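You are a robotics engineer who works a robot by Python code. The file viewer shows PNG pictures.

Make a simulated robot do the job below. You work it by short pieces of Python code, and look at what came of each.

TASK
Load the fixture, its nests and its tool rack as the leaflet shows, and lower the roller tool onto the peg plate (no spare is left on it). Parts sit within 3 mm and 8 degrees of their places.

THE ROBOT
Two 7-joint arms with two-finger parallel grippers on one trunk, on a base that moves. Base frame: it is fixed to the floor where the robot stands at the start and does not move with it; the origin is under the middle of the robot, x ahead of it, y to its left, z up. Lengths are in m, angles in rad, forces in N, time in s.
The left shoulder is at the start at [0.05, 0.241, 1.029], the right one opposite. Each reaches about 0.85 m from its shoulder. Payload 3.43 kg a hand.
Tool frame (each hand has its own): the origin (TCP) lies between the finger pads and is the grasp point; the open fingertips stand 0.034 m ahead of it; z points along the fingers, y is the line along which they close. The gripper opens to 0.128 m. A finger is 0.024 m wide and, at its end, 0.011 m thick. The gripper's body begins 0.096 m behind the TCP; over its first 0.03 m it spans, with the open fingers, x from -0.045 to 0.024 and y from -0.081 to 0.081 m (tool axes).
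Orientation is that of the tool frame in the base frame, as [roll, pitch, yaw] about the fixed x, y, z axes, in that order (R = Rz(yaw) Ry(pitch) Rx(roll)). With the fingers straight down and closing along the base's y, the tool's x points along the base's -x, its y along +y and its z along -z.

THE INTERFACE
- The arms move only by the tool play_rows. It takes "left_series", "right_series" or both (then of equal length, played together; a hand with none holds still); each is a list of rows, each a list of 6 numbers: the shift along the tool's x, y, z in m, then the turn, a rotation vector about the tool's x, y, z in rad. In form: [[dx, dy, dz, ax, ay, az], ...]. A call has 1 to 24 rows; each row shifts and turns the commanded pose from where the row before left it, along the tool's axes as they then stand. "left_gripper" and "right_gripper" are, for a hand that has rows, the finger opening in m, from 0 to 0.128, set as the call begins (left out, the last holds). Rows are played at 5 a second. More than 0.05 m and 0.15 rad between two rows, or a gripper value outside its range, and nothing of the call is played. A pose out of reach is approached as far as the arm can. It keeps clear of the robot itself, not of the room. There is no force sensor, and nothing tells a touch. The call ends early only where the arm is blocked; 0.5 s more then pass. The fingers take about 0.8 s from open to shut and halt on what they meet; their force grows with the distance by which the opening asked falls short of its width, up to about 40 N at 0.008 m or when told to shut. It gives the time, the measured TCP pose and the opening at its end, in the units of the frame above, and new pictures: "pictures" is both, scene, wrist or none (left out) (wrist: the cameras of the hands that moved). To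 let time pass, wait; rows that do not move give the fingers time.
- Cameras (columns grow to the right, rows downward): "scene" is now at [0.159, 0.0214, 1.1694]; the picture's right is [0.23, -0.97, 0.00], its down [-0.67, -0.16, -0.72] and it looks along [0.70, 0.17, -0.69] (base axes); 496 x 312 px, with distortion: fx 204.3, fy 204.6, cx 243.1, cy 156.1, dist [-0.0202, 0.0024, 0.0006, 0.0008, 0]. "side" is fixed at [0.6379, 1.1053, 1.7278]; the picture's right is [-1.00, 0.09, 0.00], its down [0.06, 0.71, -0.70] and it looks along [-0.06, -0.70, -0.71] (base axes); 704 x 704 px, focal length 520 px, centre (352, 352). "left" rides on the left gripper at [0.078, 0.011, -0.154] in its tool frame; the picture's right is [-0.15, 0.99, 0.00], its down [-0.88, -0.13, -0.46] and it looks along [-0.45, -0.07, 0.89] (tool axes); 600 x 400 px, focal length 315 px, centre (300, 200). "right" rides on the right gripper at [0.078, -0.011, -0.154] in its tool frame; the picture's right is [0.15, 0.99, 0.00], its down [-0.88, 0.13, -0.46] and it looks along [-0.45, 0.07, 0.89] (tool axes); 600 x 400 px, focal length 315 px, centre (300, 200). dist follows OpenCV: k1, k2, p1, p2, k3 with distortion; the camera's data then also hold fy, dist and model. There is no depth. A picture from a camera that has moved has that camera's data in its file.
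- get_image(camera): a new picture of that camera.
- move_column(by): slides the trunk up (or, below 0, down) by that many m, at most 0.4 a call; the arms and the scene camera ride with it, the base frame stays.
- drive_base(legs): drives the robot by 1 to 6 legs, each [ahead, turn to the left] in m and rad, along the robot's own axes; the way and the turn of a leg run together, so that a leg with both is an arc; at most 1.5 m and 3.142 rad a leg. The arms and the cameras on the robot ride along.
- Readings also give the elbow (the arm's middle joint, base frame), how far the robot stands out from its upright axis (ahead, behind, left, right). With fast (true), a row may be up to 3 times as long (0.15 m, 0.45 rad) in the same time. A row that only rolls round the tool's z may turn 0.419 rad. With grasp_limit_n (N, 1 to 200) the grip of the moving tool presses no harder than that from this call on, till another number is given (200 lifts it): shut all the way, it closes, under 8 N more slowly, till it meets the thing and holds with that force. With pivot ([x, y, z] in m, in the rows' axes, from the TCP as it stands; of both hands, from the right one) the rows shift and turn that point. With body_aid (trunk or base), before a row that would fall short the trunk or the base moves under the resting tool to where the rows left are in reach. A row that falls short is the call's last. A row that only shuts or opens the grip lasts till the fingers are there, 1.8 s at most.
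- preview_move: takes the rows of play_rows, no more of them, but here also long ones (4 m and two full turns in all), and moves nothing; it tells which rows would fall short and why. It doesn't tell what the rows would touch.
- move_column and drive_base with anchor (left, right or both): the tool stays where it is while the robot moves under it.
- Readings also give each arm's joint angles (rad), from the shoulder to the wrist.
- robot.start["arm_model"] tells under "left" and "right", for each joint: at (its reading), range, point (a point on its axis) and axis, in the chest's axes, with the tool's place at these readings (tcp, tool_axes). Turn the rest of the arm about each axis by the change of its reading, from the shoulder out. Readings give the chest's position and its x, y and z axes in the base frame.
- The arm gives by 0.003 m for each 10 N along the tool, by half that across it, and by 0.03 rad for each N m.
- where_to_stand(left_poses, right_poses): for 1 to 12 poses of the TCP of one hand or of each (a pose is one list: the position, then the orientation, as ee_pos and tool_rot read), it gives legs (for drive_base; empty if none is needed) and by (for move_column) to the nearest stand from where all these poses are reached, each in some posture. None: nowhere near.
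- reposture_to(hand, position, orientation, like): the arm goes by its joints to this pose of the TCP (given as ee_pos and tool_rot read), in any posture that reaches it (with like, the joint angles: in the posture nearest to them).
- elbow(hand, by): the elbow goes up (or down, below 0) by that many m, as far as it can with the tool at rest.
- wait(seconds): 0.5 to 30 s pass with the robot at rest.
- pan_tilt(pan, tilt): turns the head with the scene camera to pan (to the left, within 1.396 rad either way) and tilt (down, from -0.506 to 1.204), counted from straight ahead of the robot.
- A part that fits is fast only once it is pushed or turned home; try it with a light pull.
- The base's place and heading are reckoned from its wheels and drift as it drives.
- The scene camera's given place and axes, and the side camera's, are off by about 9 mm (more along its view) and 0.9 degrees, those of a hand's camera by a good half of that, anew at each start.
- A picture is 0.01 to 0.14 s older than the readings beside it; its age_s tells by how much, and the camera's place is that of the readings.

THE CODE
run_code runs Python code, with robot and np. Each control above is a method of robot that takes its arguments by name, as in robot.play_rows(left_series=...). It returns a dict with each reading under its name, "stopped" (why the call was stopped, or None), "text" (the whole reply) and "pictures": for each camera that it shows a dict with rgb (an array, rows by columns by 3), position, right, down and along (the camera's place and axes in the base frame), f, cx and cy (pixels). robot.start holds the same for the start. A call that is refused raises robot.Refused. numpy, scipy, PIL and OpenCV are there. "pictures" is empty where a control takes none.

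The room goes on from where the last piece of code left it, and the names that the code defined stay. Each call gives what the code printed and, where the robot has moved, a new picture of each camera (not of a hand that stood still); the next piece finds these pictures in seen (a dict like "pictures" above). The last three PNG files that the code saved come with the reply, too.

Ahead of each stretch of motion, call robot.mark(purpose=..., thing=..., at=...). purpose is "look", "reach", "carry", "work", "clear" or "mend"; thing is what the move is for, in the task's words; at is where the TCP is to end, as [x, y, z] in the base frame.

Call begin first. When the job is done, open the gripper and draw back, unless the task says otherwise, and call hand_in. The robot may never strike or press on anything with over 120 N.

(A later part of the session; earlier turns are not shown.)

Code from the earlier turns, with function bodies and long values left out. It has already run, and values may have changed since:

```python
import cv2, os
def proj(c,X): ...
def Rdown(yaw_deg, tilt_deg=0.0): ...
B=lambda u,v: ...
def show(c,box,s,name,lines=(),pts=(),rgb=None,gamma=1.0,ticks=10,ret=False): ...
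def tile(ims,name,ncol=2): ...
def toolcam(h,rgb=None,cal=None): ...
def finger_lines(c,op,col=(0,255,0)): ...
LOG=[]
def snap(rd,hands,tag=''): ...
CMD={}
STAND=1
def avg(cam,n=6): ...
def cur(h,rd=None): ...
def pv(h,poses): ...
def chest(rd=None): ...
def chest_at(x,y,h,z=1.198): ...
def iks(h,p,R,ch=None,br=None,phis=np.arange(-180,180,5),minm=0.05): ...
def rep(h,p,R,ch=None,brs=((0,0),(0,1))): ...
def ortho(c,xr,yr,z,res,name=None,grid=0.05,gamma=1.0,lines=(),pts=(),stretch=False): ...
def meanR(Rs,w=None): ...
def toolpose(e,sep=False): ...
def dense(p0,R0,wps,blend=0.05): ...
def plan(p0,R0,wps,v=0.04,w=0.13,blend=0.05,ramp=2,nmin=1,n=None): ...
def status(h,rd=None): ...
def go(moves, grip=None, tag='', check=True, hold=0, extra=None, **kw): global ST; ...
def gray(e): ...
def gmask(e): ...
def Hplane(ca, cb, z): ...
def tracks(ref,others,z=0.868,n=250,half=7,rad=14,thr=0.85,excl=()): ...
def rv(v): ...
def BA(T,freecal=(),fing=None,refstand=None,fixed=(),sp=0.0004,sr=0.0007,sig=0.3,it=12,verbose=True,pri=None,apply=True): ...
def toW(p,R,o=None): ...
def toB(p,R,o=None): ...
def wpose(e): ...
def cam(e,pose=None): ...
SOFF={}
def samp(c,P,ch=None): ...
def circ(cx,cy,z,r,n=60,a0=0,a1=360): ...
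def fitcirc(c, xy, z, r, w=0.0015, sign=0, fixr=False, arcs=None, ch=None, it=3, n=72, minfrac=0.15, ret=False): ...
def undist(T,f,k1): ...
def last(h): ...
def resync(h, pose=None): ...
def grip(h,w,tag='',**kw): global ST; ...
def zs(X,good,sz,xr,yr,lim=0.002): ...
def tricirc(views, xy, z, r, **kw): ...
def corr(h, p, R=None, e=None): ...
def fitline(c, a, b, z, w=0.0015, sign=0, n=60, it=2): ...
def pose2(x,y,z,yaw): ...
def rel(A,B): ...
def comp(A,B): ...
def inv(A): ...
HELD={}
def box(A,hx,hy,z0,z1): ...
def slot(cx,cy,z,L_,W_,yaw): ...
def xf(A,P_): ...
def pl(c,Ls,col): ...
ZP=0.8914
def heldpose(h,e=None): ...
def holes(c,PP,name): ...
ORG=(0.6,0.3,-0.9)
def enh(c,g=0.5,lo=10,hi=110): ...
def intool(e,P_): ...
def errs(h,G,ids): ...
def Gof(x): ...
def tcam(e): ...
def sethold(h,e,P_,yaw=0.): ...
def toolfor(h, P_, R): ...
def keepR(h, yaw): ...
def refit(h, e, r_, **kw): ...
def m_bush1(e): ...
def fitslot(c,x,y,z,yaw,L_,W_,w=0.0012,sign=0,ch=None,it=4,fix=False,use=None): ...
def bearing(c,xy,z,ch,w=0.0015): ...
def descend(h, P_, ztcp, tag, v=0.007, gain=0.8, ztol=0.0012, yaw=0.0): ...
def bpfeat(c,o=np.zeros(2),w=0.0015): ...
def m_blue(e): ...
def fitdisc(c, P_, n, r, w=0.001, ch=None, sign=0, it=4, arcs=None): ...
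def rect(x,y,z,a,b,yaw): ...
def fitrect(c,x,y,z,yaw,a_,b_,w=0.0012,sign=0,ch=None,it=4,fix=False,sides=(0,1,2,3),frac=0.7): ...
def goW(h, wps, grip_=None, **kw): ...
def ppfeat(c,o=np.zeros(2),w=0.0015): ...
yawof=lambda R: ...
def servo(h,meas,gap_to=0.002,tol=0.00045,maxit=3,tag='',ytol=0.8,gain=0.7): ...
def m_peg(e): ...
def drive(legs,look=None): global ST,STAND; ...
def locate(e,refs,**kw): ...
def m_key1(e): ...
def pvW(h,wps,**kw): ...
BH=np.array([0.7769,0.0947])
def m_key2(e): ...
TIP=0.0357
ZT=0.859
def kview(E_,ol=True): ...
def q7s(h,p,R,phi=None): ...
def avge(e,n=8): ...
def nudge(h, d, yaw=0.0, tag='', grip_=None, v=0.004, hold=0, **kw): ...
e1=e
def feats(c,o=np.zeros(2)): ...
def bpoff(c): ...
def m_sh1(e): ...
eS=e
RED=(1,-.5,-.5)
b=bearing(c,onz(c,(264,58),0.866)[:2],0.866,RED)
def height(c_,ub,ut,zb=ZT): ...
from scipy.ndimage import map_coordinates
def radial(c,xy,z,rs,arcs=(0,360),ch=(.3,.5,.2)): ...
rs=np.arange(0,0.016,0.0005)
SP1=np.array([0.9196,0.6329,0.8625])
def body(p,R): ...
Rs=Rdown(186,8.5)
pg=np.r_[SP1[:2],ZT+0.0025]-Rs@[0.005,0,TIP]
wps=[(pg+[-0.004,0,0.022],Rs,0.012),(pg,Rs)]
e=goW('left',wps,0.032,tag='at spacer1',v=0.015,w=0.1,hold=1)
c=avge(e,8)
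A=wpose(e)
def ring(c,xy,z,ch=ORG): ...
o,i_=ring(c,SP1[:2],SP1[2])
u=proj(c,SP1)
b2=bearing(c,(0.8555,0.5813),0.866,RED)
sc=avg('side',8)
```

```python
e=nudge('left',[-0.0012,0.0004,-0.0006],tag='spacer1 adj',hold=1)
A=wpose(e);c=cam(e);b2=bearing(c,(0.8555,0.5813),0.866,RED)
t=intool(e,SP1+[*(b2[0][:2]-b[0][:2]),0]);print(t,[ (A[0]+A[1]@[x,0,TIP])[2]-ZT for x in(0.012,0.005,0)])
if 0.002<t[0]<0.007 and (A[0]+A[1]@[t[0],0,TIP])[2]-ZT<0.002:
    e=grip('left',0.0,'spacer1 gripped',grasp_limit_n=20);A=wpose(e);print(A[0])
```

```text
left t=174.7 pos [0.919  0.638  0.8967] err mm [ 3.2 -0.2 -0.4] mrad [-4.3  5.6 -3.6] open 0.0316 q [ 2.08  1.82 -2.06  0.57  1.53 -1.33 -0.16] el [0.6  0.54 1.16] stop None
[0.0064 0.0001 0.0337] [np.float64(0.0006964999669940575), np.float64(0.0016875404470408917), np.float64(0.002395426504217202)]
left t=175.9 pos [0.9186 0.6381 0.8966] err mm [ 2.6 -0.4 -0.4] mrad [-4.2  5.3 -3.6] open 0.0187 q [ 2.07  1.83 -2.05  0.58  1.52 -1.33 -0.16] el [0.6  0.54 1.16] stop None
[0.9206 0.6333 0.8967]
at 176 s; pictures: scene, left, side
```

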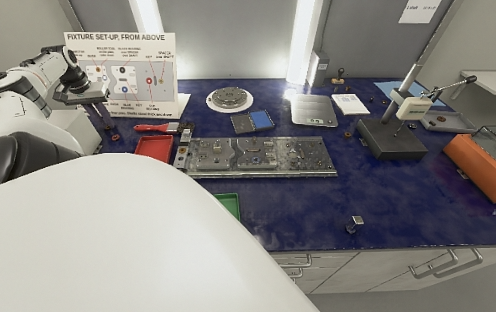

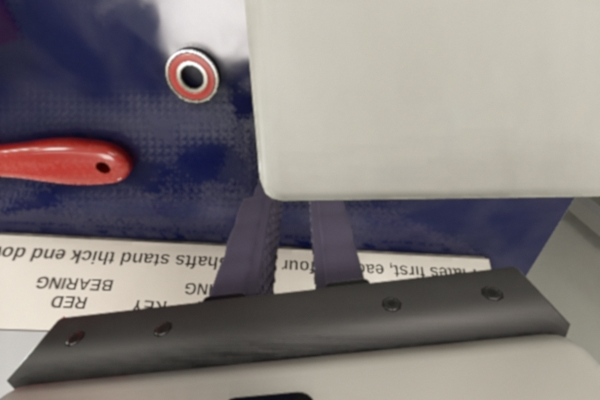

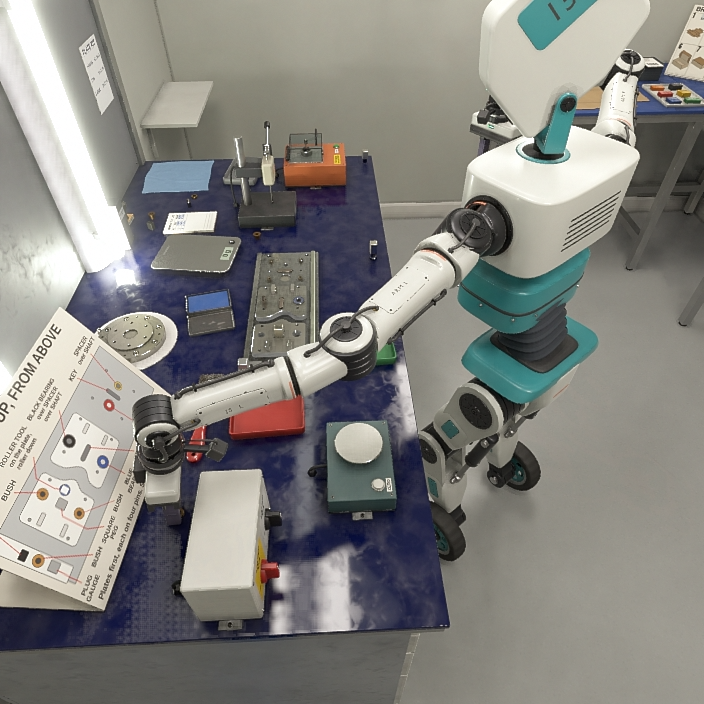

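```python
A=wpose(e);t=intool(e,SP1);t[1]=0
HELD['left']=(t,A[1].T);print(t)
Rk=keepR('left',240)
robot.mark(purpose='carry',thing='first spacer',at=list(toB(*toolfor('left',np.r_[BH,ZP+0.004],Rk))[0]))
pw,Rw=toW(*CMD['left'],SOFF[STAND])
wps=[(pw+[0,0,0.05],Rw,0.03),(np.array([0.88,0.50,0.985]),keepR('left',198),0.05),(toolfor('left',np.r_[BH+[0.004,0.03],0.95],Rk)[0],Rk,0.025),(toolfor('left',np.r_[BH,0.93],Rk)[0],Rk)]
print(pvW('left',wps))
e=goW('left',wps,tag='spacer1 over shaft',v=0.04,hold=1)
c=avge(e,8);PP=heldpose('left',e)
u=proj(c,PP[0]);L=[(proj(c,circ(*PP[0],r__)),(0,255,0)) for r__ in (0.0101,0.0061)]+[(proj(c,circ(*BH,z_,r__)),col) for z_,r__,col in [(0.9094,0.004,(0,255,255)),(0.9002,0.006,(255,0,0)),(ZP,0.006,(255,255,0))]]
tile([show(enh(c,0.7,10,220),(u[0]-27,u[1]-32,u[0]+27,u[1]+25),10,None,ticks=5,lines=L_) for L_ in (L,[])],'a.png');bpoff(c)
```

```text
[0.0059 0.     0.0337]
every row is in reach
left t=180.5 pos [0.7782 0.0989 0.9662] err mm [ 0.1 -0.7  1.1] mrad [ 0.5  1.9 -0.8] open 0.0187 q [ 1.76  1.13 -1.83  1.58  1.56 -1.59  2.44] el [0.69 0.36 1.23] stop None
held at [0.7774 0.0941 0.9317] [ 0.1   0.07 54.12]
    blue [0.09 0.79] key [0.08 0.31]
at 181 s; pictures: scene, left, side, a.png
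```

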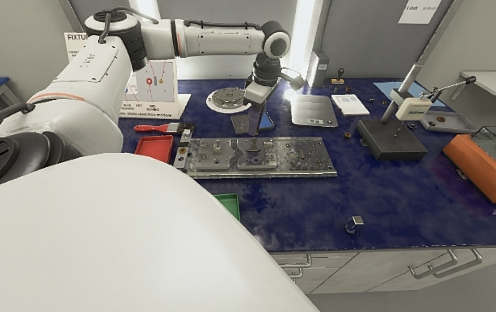

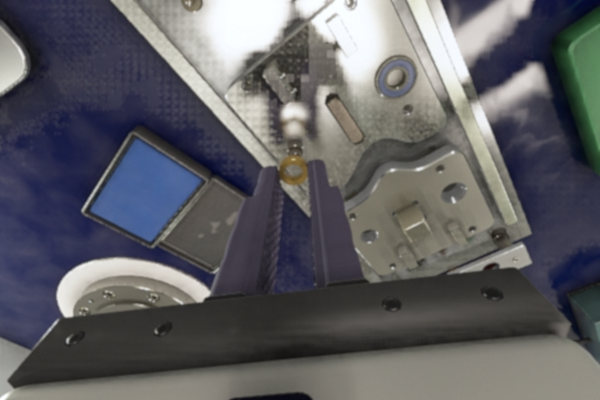

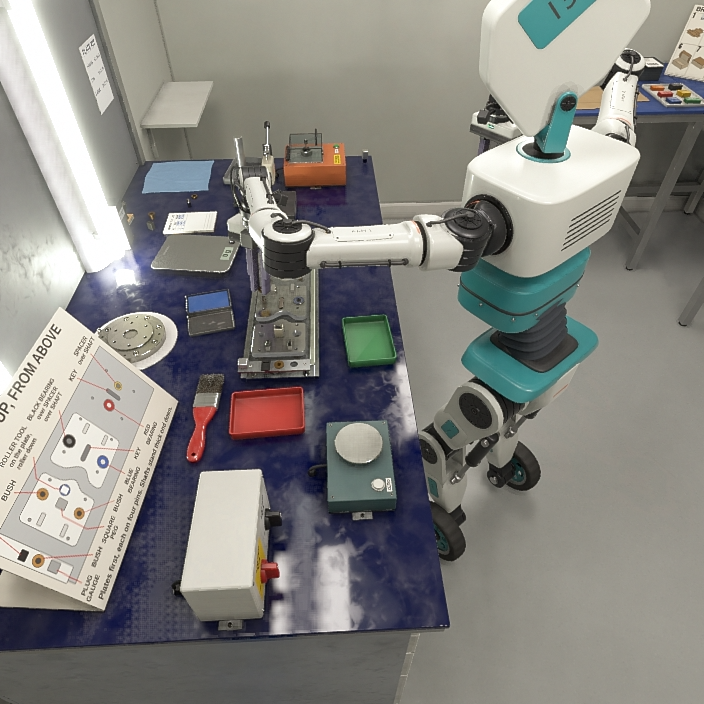

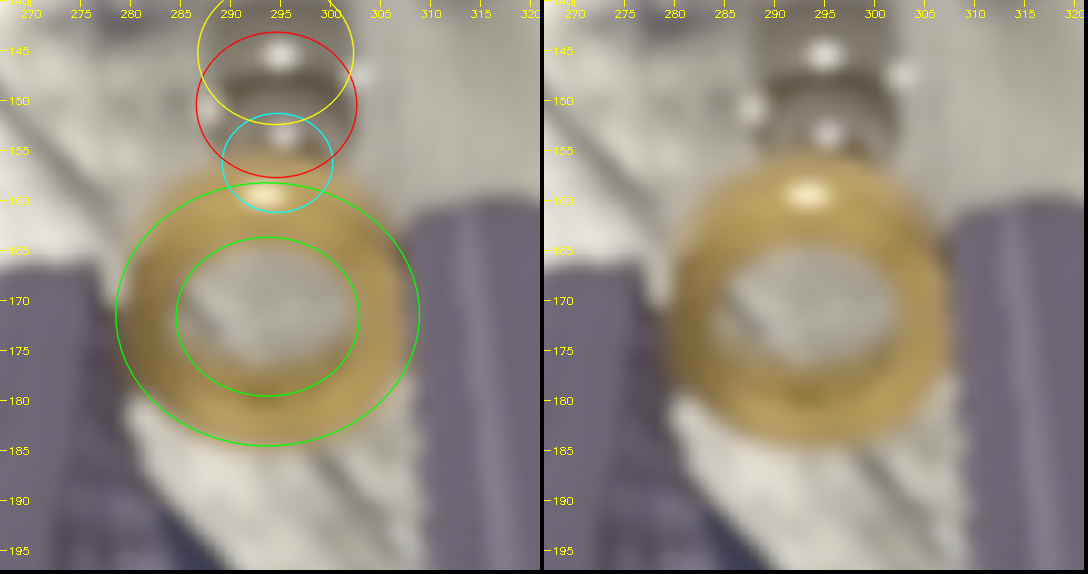

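```python
HELD['left']=(HELD['left'][0]+HELD['left'][1]@[0,0,0.0005],HELD['left'][1])
def m_sp1(e):
    c=cam(e);PP=comp(wpose(e),HELD['left']);b,k=bpoff(c)
    return BH+(b+[0.0002,0]+k)/2-PP[0][:2],PP[0][2]-0.004-0.9005
print(m_sp1(e))
e=goW('left',[(toolfor('left',np.r_[BH+[0,0.0006],0.9065],Rk)[0],Rk)],tag='spacer1 low',v=0.007,hold=2)
c=avge(e,8);print(m_sp1(e))
def ringview(e,xy,zb,name='a.png',rr=(0.0101,0.0061),h='left',ztop=0.018):
    c=cam(e);PP=heldpose(h,e)
    u=proj(c,PP[0]);L=[(proj(c,circ(*PP[0],r__)),(0,255,0)) for r__ in rr]+[(proj(c,circ(*xy,z_,r__)),col) for z_,r__,col in [(zb+ztop,0.004,(0,255,255)),(zb+ztop-0.0092,0.006,(255,0,0)),(zb,0.006,(255,255,0))]]
    tile([show(enh(c,0.7,10,220),(u[0]-27,u[1]-30,u[0]+27,u[1]+27),10,None,ticks=5,lines=L_) for L_ in (L,[])],name)
ringview(e,BH,ZP)
```

```text
blue [0.09 0.79] key [0.08 0.31]
(array([-0.0004,  0.0012]), np.float64(0.0277094792010657))
left t=182.2 pos [0.7793 0.0991 0.9459] err mm [ 1.7 -0.9  6. ] mrad [-3.3  1.   0.3] open 0.0188 q [ 1.72  1.13 -1.84  1.57  1.54 -1.54  2.45] el [0.69 0.36 1.22] stop None
    blue [0.06 1.22] key [0.05 1.22]
(array([-0.0013,  0.002 ]), np.float64(0.007389646992083554))
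held at [0.7784 0.0939 0.9119] [-0.03  0.23 54.17]
at 182 s; pictures: scene, left, side, a.png
```

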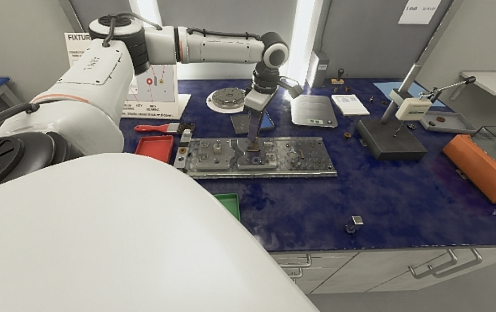

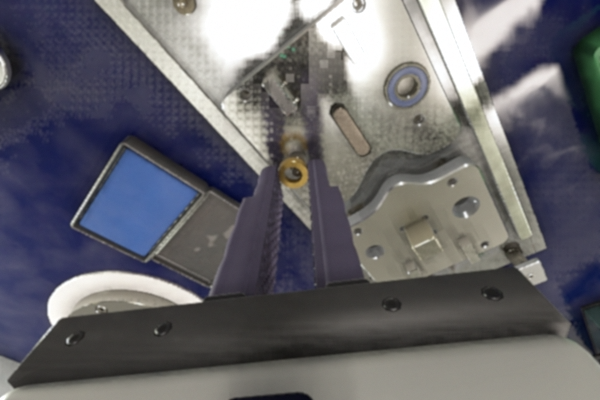

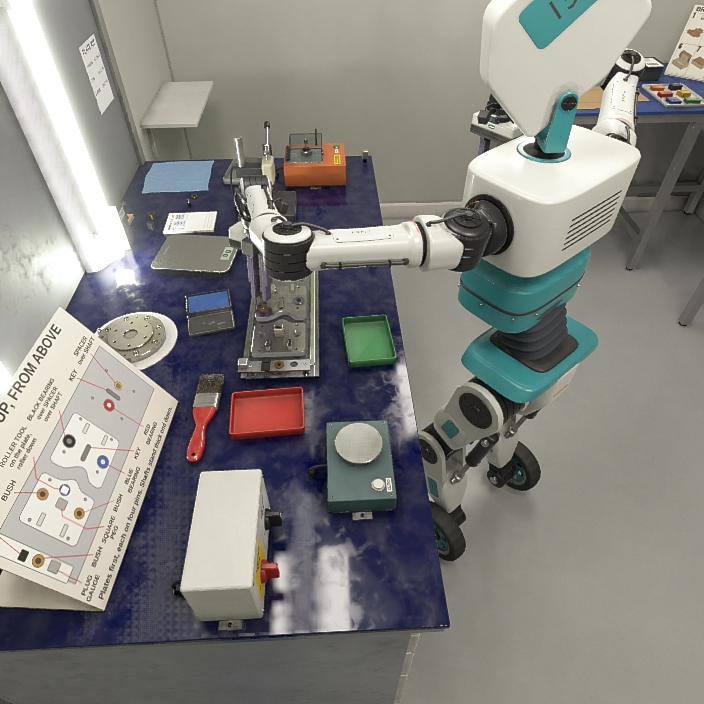

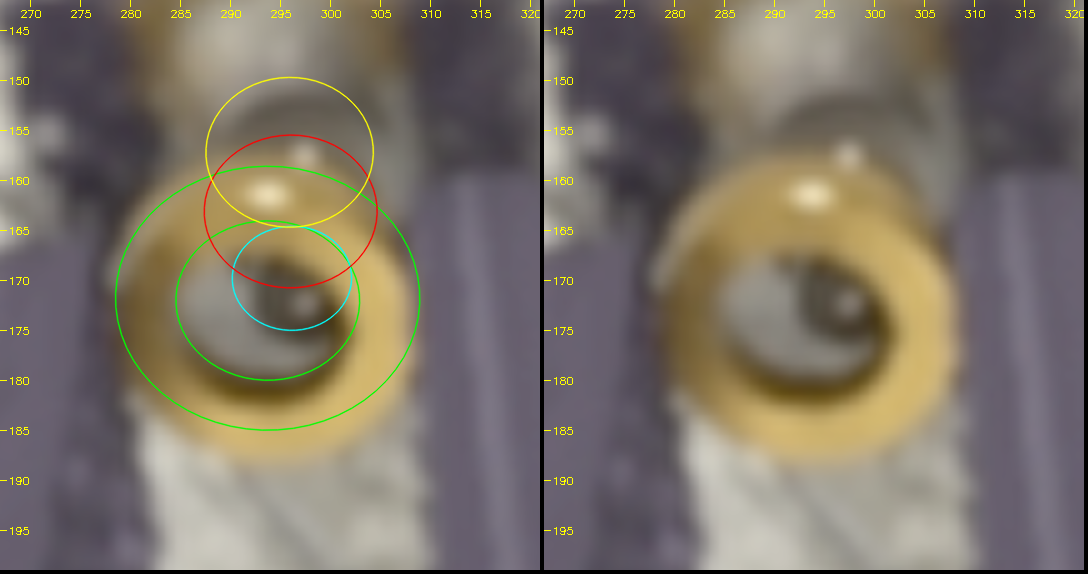

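```python
robot.mark(purpose='mend',thing='first spacer',at=list(CMD['left'][0]))
pc,Rc=CMD['left']
e=go({'left':[(pc+[0,0,0.007],Rc,0.001),(pc+[-0.0003,0.0006,0.009],Rc)]},tag='spacer1 eased',v=0.005,hold=2,check=False)
c=avge(e,8);print(m_sp1(e));ringview(e,BH,ZP)
PP=comp(wpose(e),HELD['left'])
for dz in (0,0.002,0.004):
    o=fitcirc(c,PP[0][:2],PP[0][2]+dz,0.0101,w=0.002,ch=ORG,sign=-1,arcs=[(0,130)],fixr=True);print(dz,o,intool(e,np.r_[o[:2],PP[0][2]+dz]))
```

```text
left t=183.5 pos [0.7794 0.0997 0.9493] err mm [ 1.5 -1.  -0.5] mrad [-0.4  1.1 -0.1] open 0.0188 q [ 1.72  1.14 -1.83  1.58  1.54 -1.56  2.44] el [0.69 0.36 1.22] stop None
    blue [-0.34  0.01] key [-0.42  0.2 ]
(array([-0.0018, -0.0005]), np.float64(0.010749727537784137))
held at [0.7784 0.0953 0.9152] [ 0.05  0.1  54.18]
0 [0.7798 0.0973 0.0101 0.0001] [ 0.0033 -0.0002  0.0336]
0.002 [0.779  0.0963 0.0101 0.0001] [ 0.0044 -0.0001  0.0314]
0.004 [0.7782 0.0952 0.0101 0.0001] [0.0054 0.0001 0.0292]
at 184 s; pictures: scene, left, side, a.png
```

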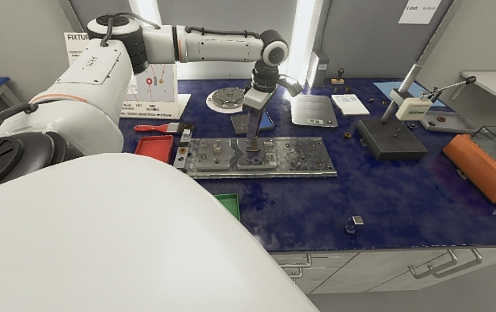

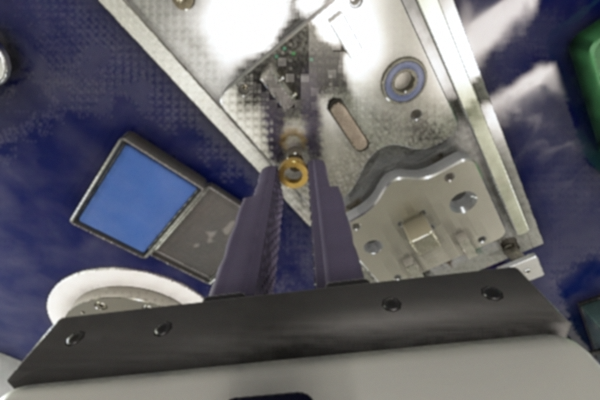

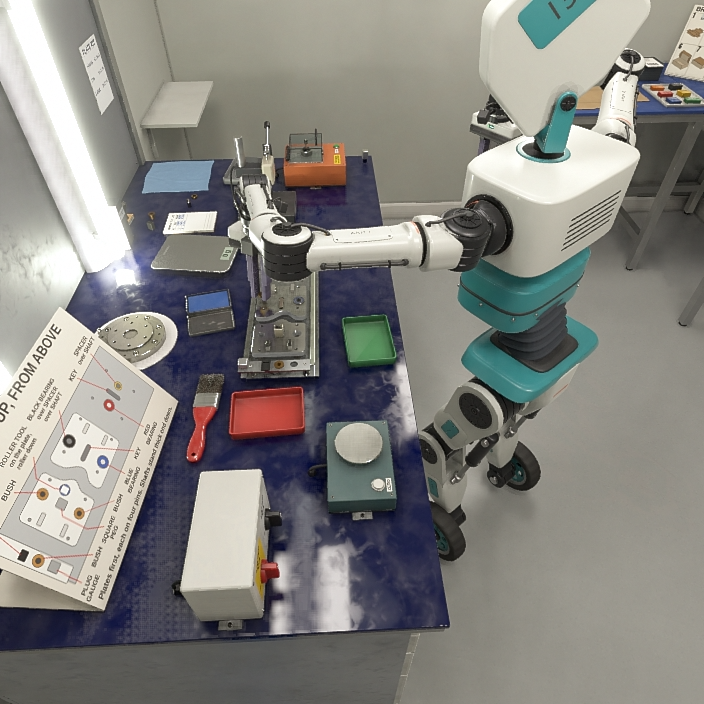

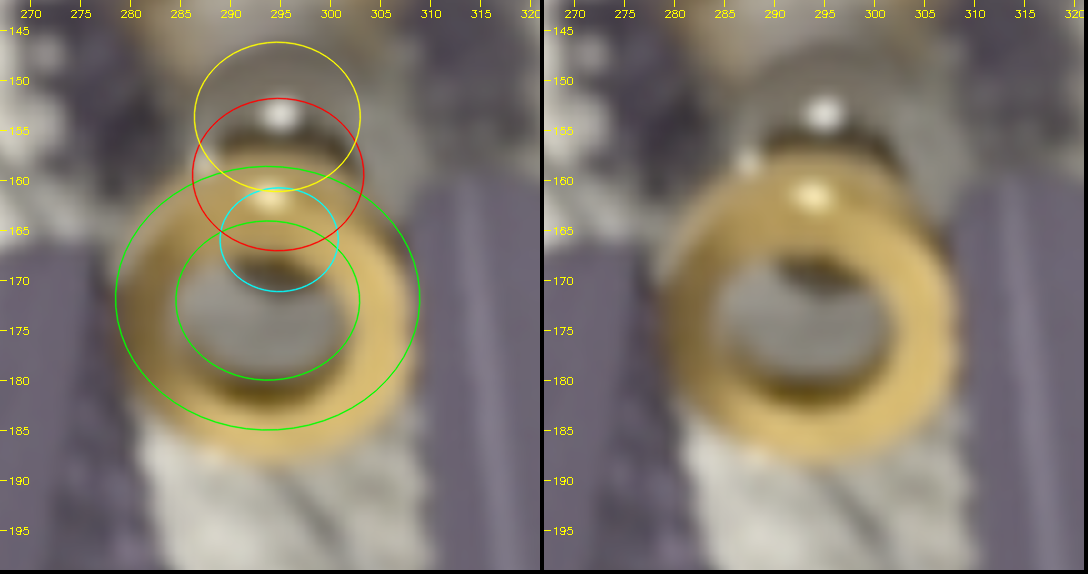

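```python
dz=0.0025;o=fitcirc(c,PP[0][:2]+[0.0005,0.0008],PP[0][2]+dz,0.0101,w=0.0015,ch=ORG,sign=-1,arcs=[(0,130)],fixr=True);t=intool(e,np.r_[o[:2],PP[0][2]+dz]);t[1]=0;print(t)
HELD['left']=(t,HELD['left'][1])
d,gap=m_sp1(e);print(d,gap)
pc,Rc=CMD['left']
e=go({'left':[(pc+[d[0]*0.8,d[1]*0.8,-0.002],Rc,0.001),(pc+[d[0]*0.8,d[1]*0.8,-(gap-0.003)],Rc)]},tag='spacer1 on stub',v=0.003,hold=1,check=False)
c=avge(e,8);print(m_sp1(e));ringview(e,BH,ZP)
```

```text
[0.0046 0.     0.0309]
    blue [-0.34  0.01] key [-0.42  0.2 ]
[-0.0022 -0.0012] 0.013249668800616288
left t=185.0 pos [0.7766 0.1002 0.9392] err mm [0.2 0.2 0.1] mrad [0.2 0.9 0.2] open 0.0188 q [ 1.74  1.13 -1.88  1.59  1.55 -1.52  2.46] el [0.69 0.36 1.22] stop None
    blue [-0.49  0.83] key [-0.62  0.78]
(array([ 0.0009, -0.0009]), np.float64(0.0036919755083003603))
held at [0.7755 0.0964 0.9082] [ 0.05  0.05 54.18]
at 185 s; pictures: scene, left, side, a.png
```

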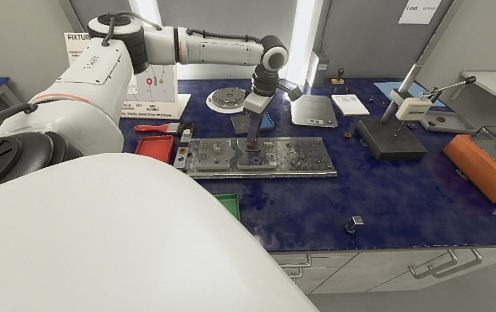

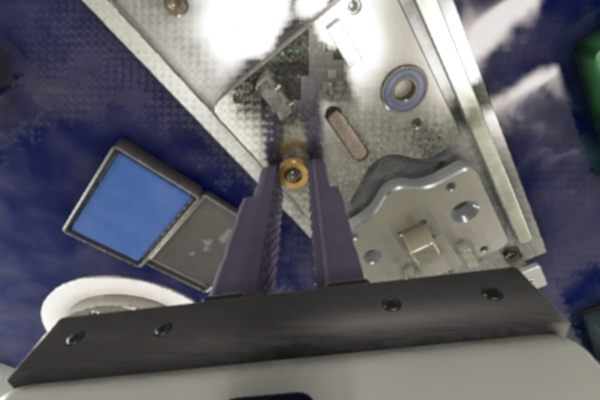

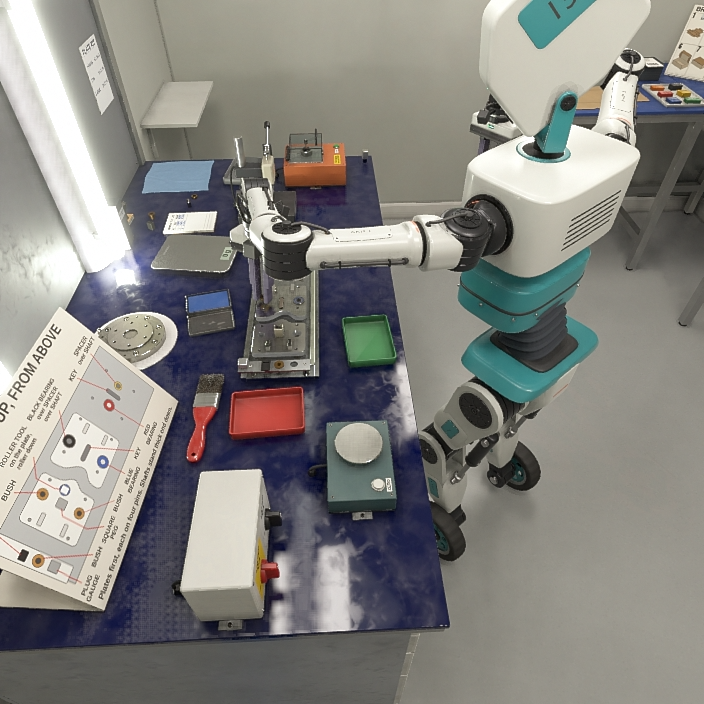

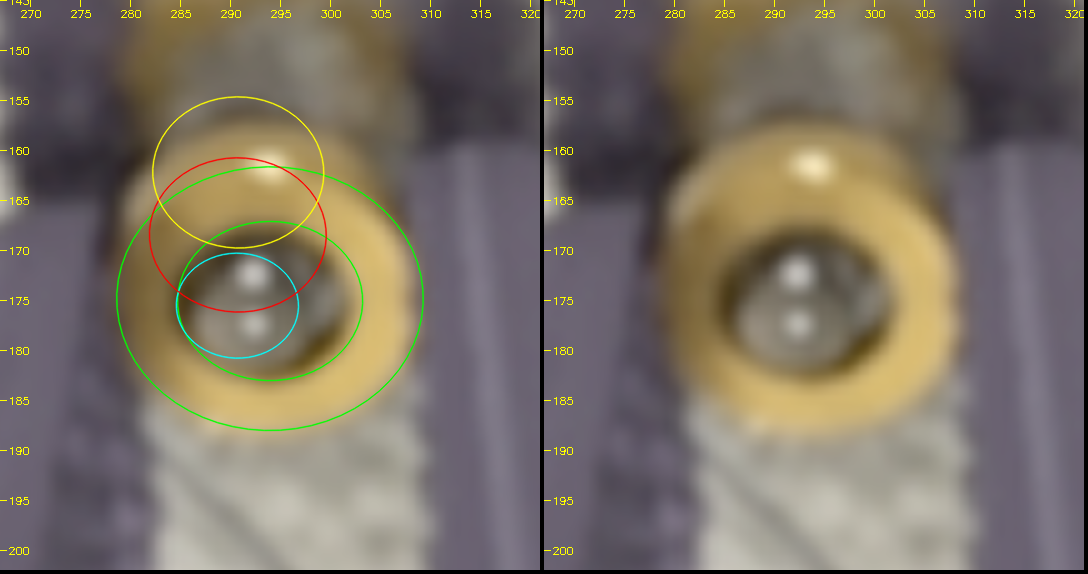

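```python
robot.mark(purpose='carry',thing='first spacer',at=list(CMD['left'][0]-[0,0,0.009]))
print(servo('left',m_sp1,gap_to=0.0015,tol=0.00035,maxit=2,tag='spacer1',gain=0.6))
e=last('left');c=avge(e,6);ringview(e,BH,ZP,ztop=0.0196)
```

```text
blue [-0.49  0.83] key [-0.62  0.78]
  off mm [ 0.95 -0.88] gap 3.7 yaw 0.00
left t=186.0 pos [0.7778 0.0988 0.9369] err mm [ 1.  -0.9  0.3] mrad [0.2 1.1 1. ] open 0.0188 q [ 1.73  1.13 -1.88  1.58  1.55 -1.52  2.46] el [0.69 0.36 1.22] stop None
    blue [-0.2  -0.06] key [-0.45 -0.03]
  off mm [-0.08  0.85] gap 1.6 yaw 0.00
left t=186.5 pos [0.7783 0.0999 0.9358] err mm [ 1.3 -0.4 -0.6] mrad [-0.2  1.   1.2] open 0.0188 q [ 1.73  1.13 -1.88  1.58  1.54 -1.52  2.46] el [0.69 0.36 1.22] stop None
    blue [0.03 0.65] key [-0.04  0.57]
  off mm [-0.07  0.04] gap 0.9 yaw 0.00
(True, array([-0.0001,  0.    ]), np.float64(0.0008697584851306006))
held at [0.7771 0.0953 0.9054] [ 0.06  0.05 54.22]
at 187 s; pictures: scene, side, a.png
```

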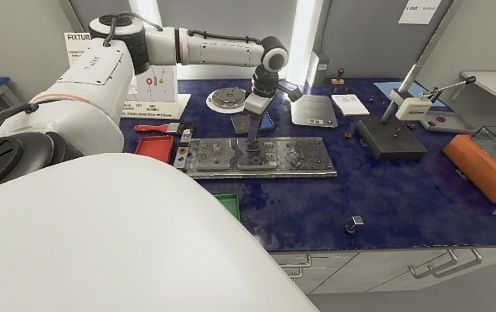

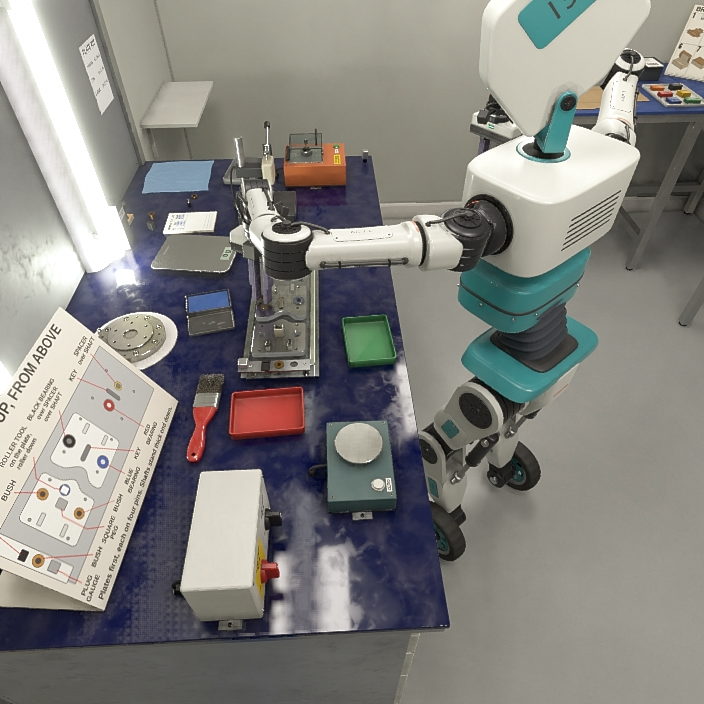

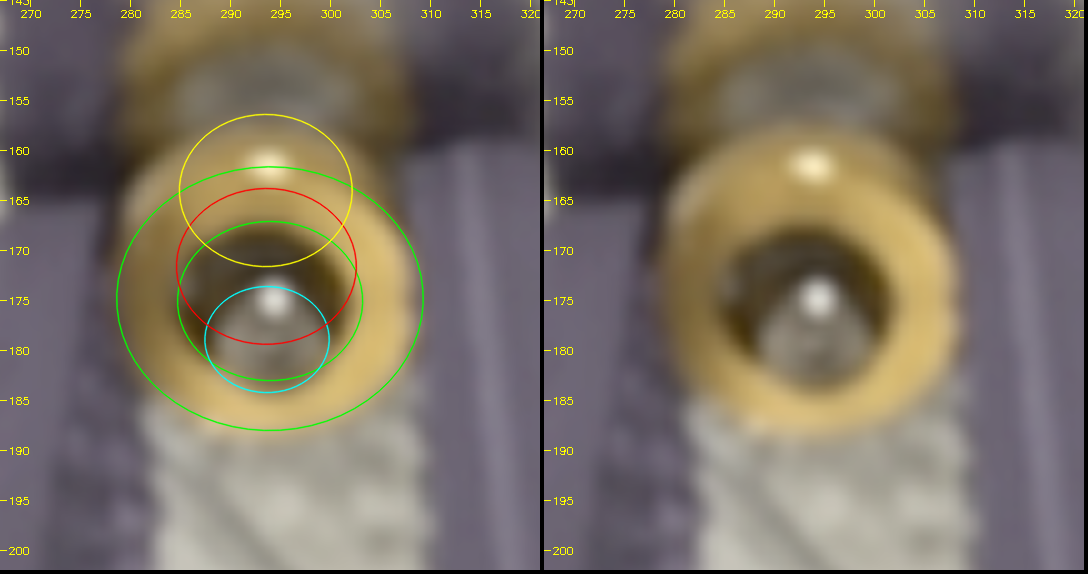

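```python
e=nudge('left',[0,0,-0.0045],tag='spacer1 down',v=0.002,hold=1)
print(m_sp1(e));c=avge(e,6);ringview(e,BH,ZP,ztop=0.0196)
```

```text
left t=187.8 pos [0.7784 0.1002 0.9353] err mm [ 1.3 -0.2  3.2] mrad [-2.5  0.5 -0.8] open 0.0187 q [ 1.72  1.13 -1.87  1.58  1.54 -1.51  2.46] el [0.69 0.36 1.22] stop None
    blue [0.07 0.26] key [-0.12  0.27]
(array([-0.0003, -0.0002]), np.float64(2.294279355241624e-05))
held at [0.7772 0.0952 0.9045] [-0.07  0.15 54.13]
at 188 s; pictures: scene, side, a.png
```

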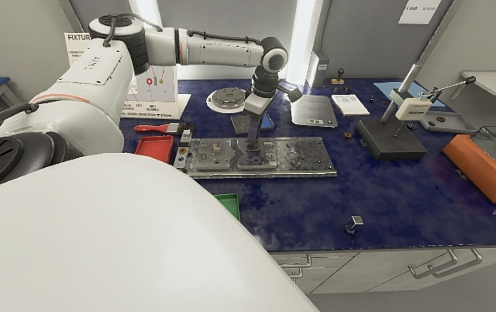

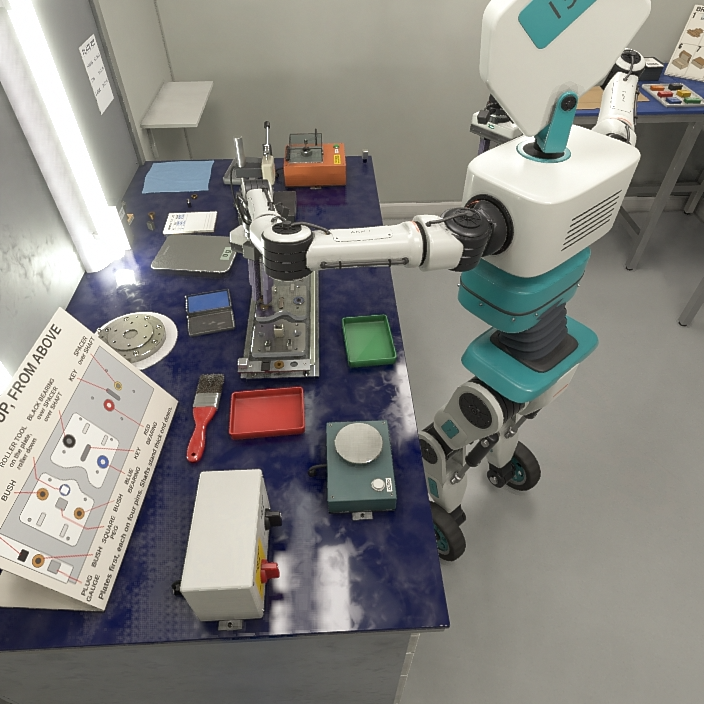

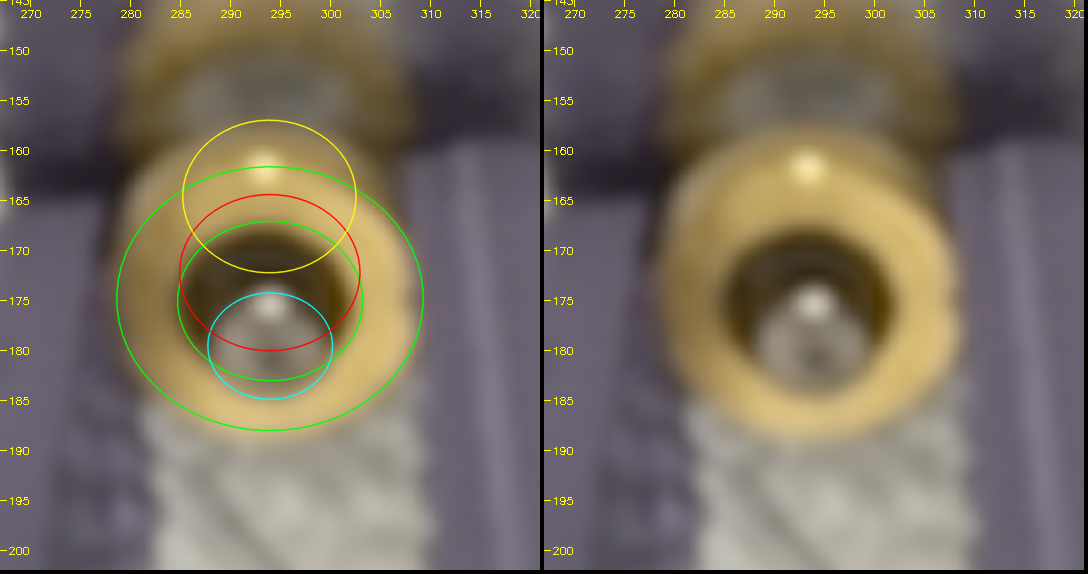

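```python
import matplotlib
matplotlib.use('Agg');import matplotlib.pyplot as plt
def bytag(t): return [x for x in LOG if x['tag']==t][-1]
def prof(c,P_,u,hw=0.014,band=0.0006):
    s=np.arange(-hw,hw,0.0001);u=np.r_[u,0]/np.linalg.norm(u);v=np.array([-u[1],u[0],0])
    lin=(np.asarray(c['rgb'])/255.)**2.2
    out=[]
    for t in np.linspace(-band,band,5):
        uv=proj(c,np.array(P_)+s[:,None]*u+t*v)-0.5
        out.append(np.stack([map_coordinates(lin[...,k],[uv[:,1],uv[:,0]],order=3) for k in range(3)],-1))
    return s*1000,np.mean(out,0)
fig,ax=plt.subplots(4,1,figsize=(11,12))
ea=bytag('spacer1 over shaft');A=wpose(ea);Pa=A[0]+A[1]@np.array([0.0058,0,0.0332])-[0,0,0.002]
for a_,(c_,P_,u) in zip(ax,[(cam(ea),Pa,A[1][:2,1]),(cam(eS),[0.9196,0.633,0.863],[-0.5,0.866]),(cam(e1),[0.8437,-0.0261,0.868],[-0.866,0.5]),(cam(eS),[0.8555,0.5813,0.866],[-0.5,0.866])]):
    s,v=prof(c_,P_,u,0.016)
    for k,col in enumerate('rgb'): a_.plot(s,v[:,k],col)
    a_.set_xticks(np.arange(-16,17));a_.grid()
plt.tight_layout();plt.savefig('a.png',dpi=95)
```

```text
Traceback (most recent call last):
  File "code125", line 1, in <module>
    import matplotlib
ModuleNotFoundError: No module named 'matplotlib'
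at 188 s; pictures: none, as the robot has not moved
```

```python
def bytag(t): return [x for x in LOG if x['tag']==t][-1]
def prof(c,P_,u,hw=0.014,band=0.0006):
    s=np.arange(-hw,hw,0.0001);u=np.r_[u,0]/np.linalg.norm(u);v=np.array([-u[1],u[0],0])
    lin=(np.asarray(c['rgb'])/255.)**2.2
    out=[]
    for t in np.linspace(-band,band,5):
        uv=proj(c,np.array(P_)+s[:,None]*u+t*v)-0.5
        out.append(np.stack([map_coordinates(lin[...,k],[uv[:,1],uv[:,0]],order=3) for k in range(3)],-1))
    return s*1000,np.mean(out,0)
def plot(s,v,W=1100,H=250):
    im=np.full((H,W,3),255,np.uint8);X=lambda x:(x-s[0])/(s[-1]-s[0])*(W-1);m=v.max()*1.05
    for x in range(int(np.ceil(s[0])),int(s[-1])+1):
        cv2.line(im,(int(X(x)),0),(int(X(x)),H),(200,200,200));cv2.putText(im,str(x),(int(X(x))-8,12),0,0.4,(0,0,0))
    for k,col in enumerate([(255,0,0),(0,160,0),(0,0,255)]): cv2.polylines(im,[np.round(np.c_[X(s),H-1-v[:,k]/m*(H-15)]*16).astype(np.int32)],False,col,1,cv2.LINE_AA,4)
    return im
ea=bytag('spacer1 over shaft');A=wpose(ea);Pa=A[0]+A[1]@np.array([0.0058,0,0.0332])-[0,0,0.002]
tile([plot(*prof(c_,P_,u,0.016)) for c_,P_,u in [(cam(ea),Pa,A[1][:2,1]),(cam(eS),[0.9196,0.633,0.863],[-0.5,0.866]),(cam(e1),[0.8437,-0.0261,0.868],[-0.866,0.5]),(cam(eS),[0.8555,0.5813,0.866],[-0.5,0.866])]],'a.png',1)
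```

```text
at 188 s; pictures: a.png
```

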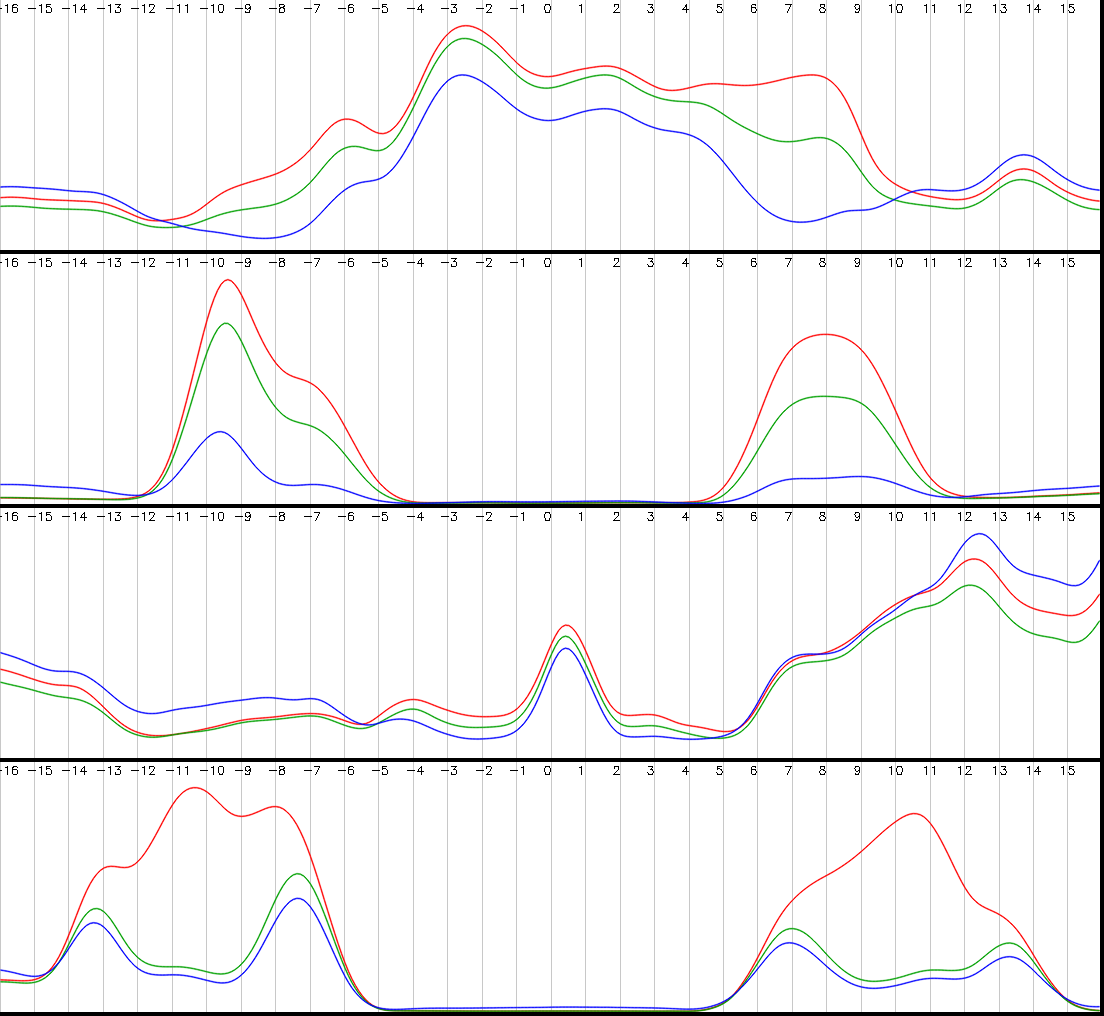

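```python
PP=comp(wpose(e),HELD['left']);dz=0.0013
o=fitcirc(c,PP[0][:2],PP[0][2]+dz,0.0101,w=0.0015,ch=ORG,sign=-1,arcs=[(0,130)],fixr=True);t=intool(e,np.r_[o[:2],PP[0][2]+dz]);t[1]=0;print(t,HELD['left'][0])
HELD['left']=(np.array([0.0052,0,0.0296]),HELD['left'][1])
def m_sp1(e):
    c=cam(e);PP=comp(wpose(e),HELD['left']);b,k=bpoff(c)
    return BH+(b+[0.0002,0]+k)/2-PP[0][:2],PP[0][2]-0.004-0.9018
print(m_sp1(e))
pc,Rc=CMD['left']
e=go({'left':[(pc+[0,0,0.0035],Rc,0.0005),(pc+[0.0002,0.0005,0.0042],Rc)]},tag='spacer1 shifted',v=0.003,hold=1,check=False)
print(m_sp1(e));c=avge(e,6);ringview(e,BH,ZP,ztop=0.0196)
```

```text
[0.005  0.     0.0295] [0.0046 0.     0.0309]
    blue [0.09 0.31] key [-0.29  0.31]
(array([0.    , 0.0005]), np.float64(-9.946053546749933e-05))
left t=189.1 pos [0.7784 0.1007 0.9368] err mm [ 1.6 -0.  -0.2] mrad [0.4 2.6 1.7] open 0.0187 q [ 1.72  1.13 -1.87  1.58  1.54 -1.52  2.45] el [0.69 0.36 1.22] stop None
    blue [-0.23  0.94] key [-0.34  0.71]
(array([-0.0006, -0.0003]), np.float64(0.0005692853387884167))
held at [0.7774 0.0958 0.9064] [ 0.13  0.08 54.22]
at 189 s; pictures: scene, side, a.png
```

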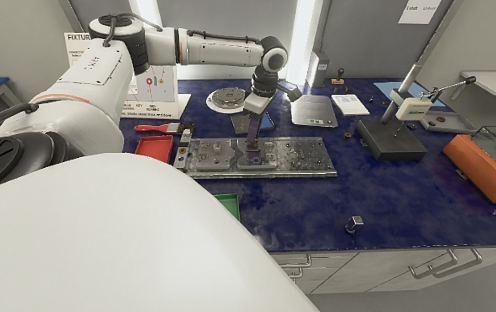

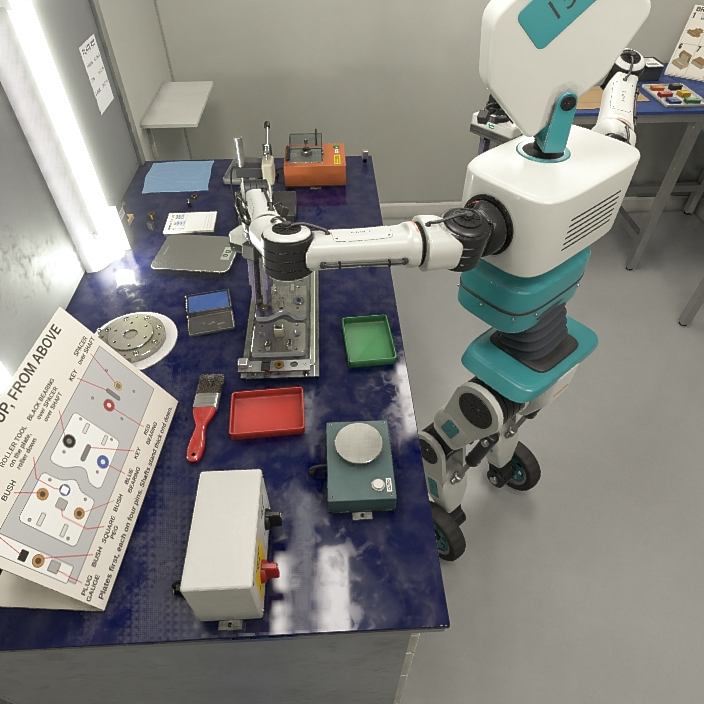

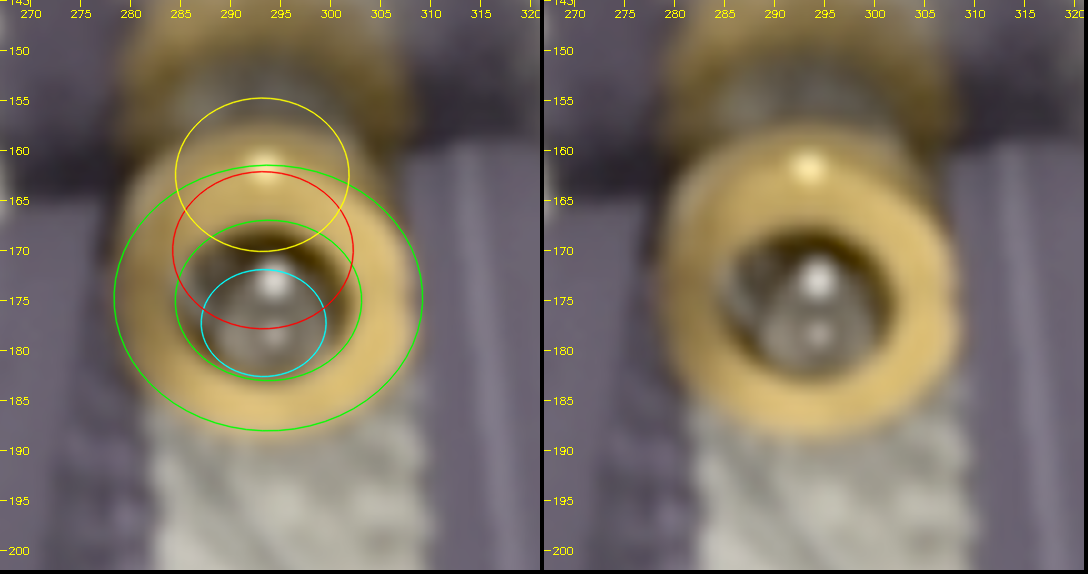

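```python
pc,Rc=CMD['left']
e=go({'left':[(pc+[-0.0004,0,-0.0002],Rc,0.0002),(pc+[-0.0004,0,-0.004],Rc)]},tag='spacer1 down 2',v=0.0012,hold=1,check=False)
print(m_sp1(e));c=avge(e,6);ringview(e,BH,ZP,ztop=0.0196)
```

```text
left t=190.6 pos [0.7781 0.0994 0.9356] err mm [ 1.6 -1.2  4. ] mrad [-2.7 -0.8  0. ] open 0.0187 q [ 1.72  1.13 -1.87  1.58  1.54 -1.51  2.46] el [0.69 0.36 1.22] stop None
    blue [0.16 0.77] key [0.29 0.85]
(array([0.0004, 0.0008]), np.float64(0.000583436267112325))
held at [0.7768 0.0947 0.9064] [-0.1   0.11 54.2 ]
at 191 s; pictures: scene, side, a.png
```

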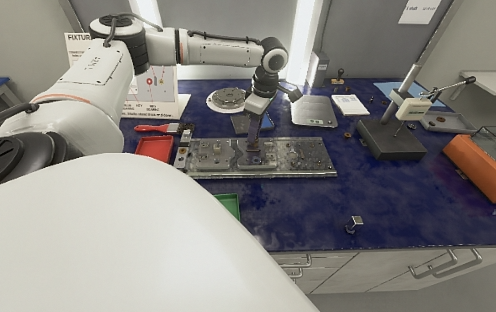

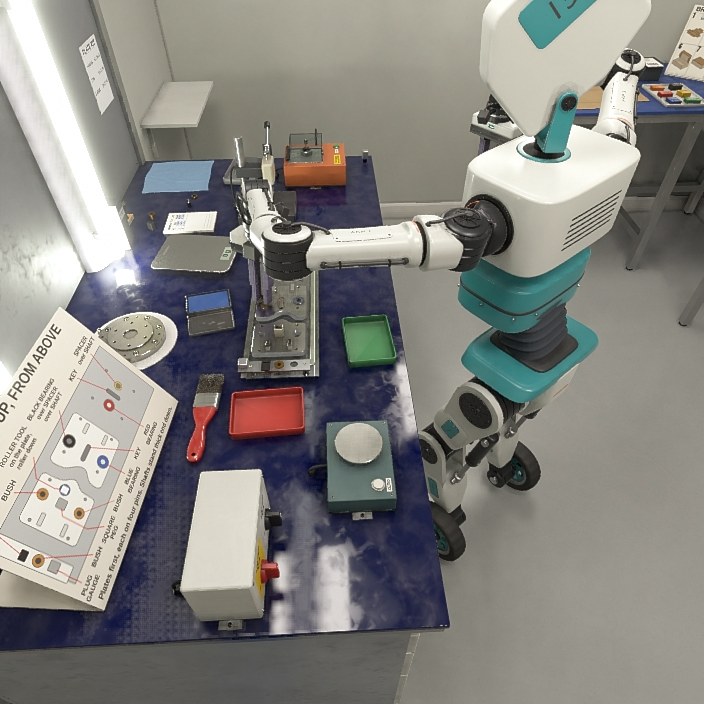

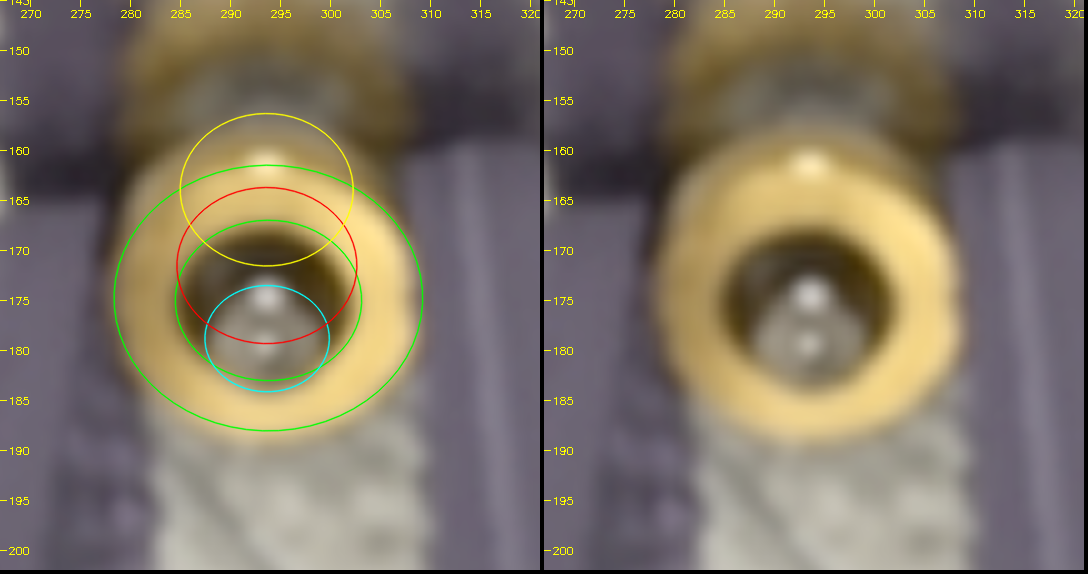

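```python
e=nudge('left',[0.00075,0.0013,0.0008],tag='spacer1 slide',v=0.0007,hold=2)
print(m_sp1(e));c=avge(e,6);ringview(e,BH,ZP,ztop=0.0196)
```

```text
left t=192.1 pos [0.7787 0.1011 0.9359] err mm [ 1.4 -0.8  3.2] mrad [-0.8  2.8  0. ] open 0.0187 q [ 1.72  1.13 -1.87  1.58  1.54 -1.52  2.45] el [0.69 0.36 1.22] stop None
    blue [-0.12  0.82] key [-0.    0.57]
(array([-0.0002, -0.0004]), np.float64(0.0006649346407577861))
held at [0.7772 0.0958 0.9065] [ 0.08  0.14 54.15]
at 192 s; pictures: scene, side, a.png
```

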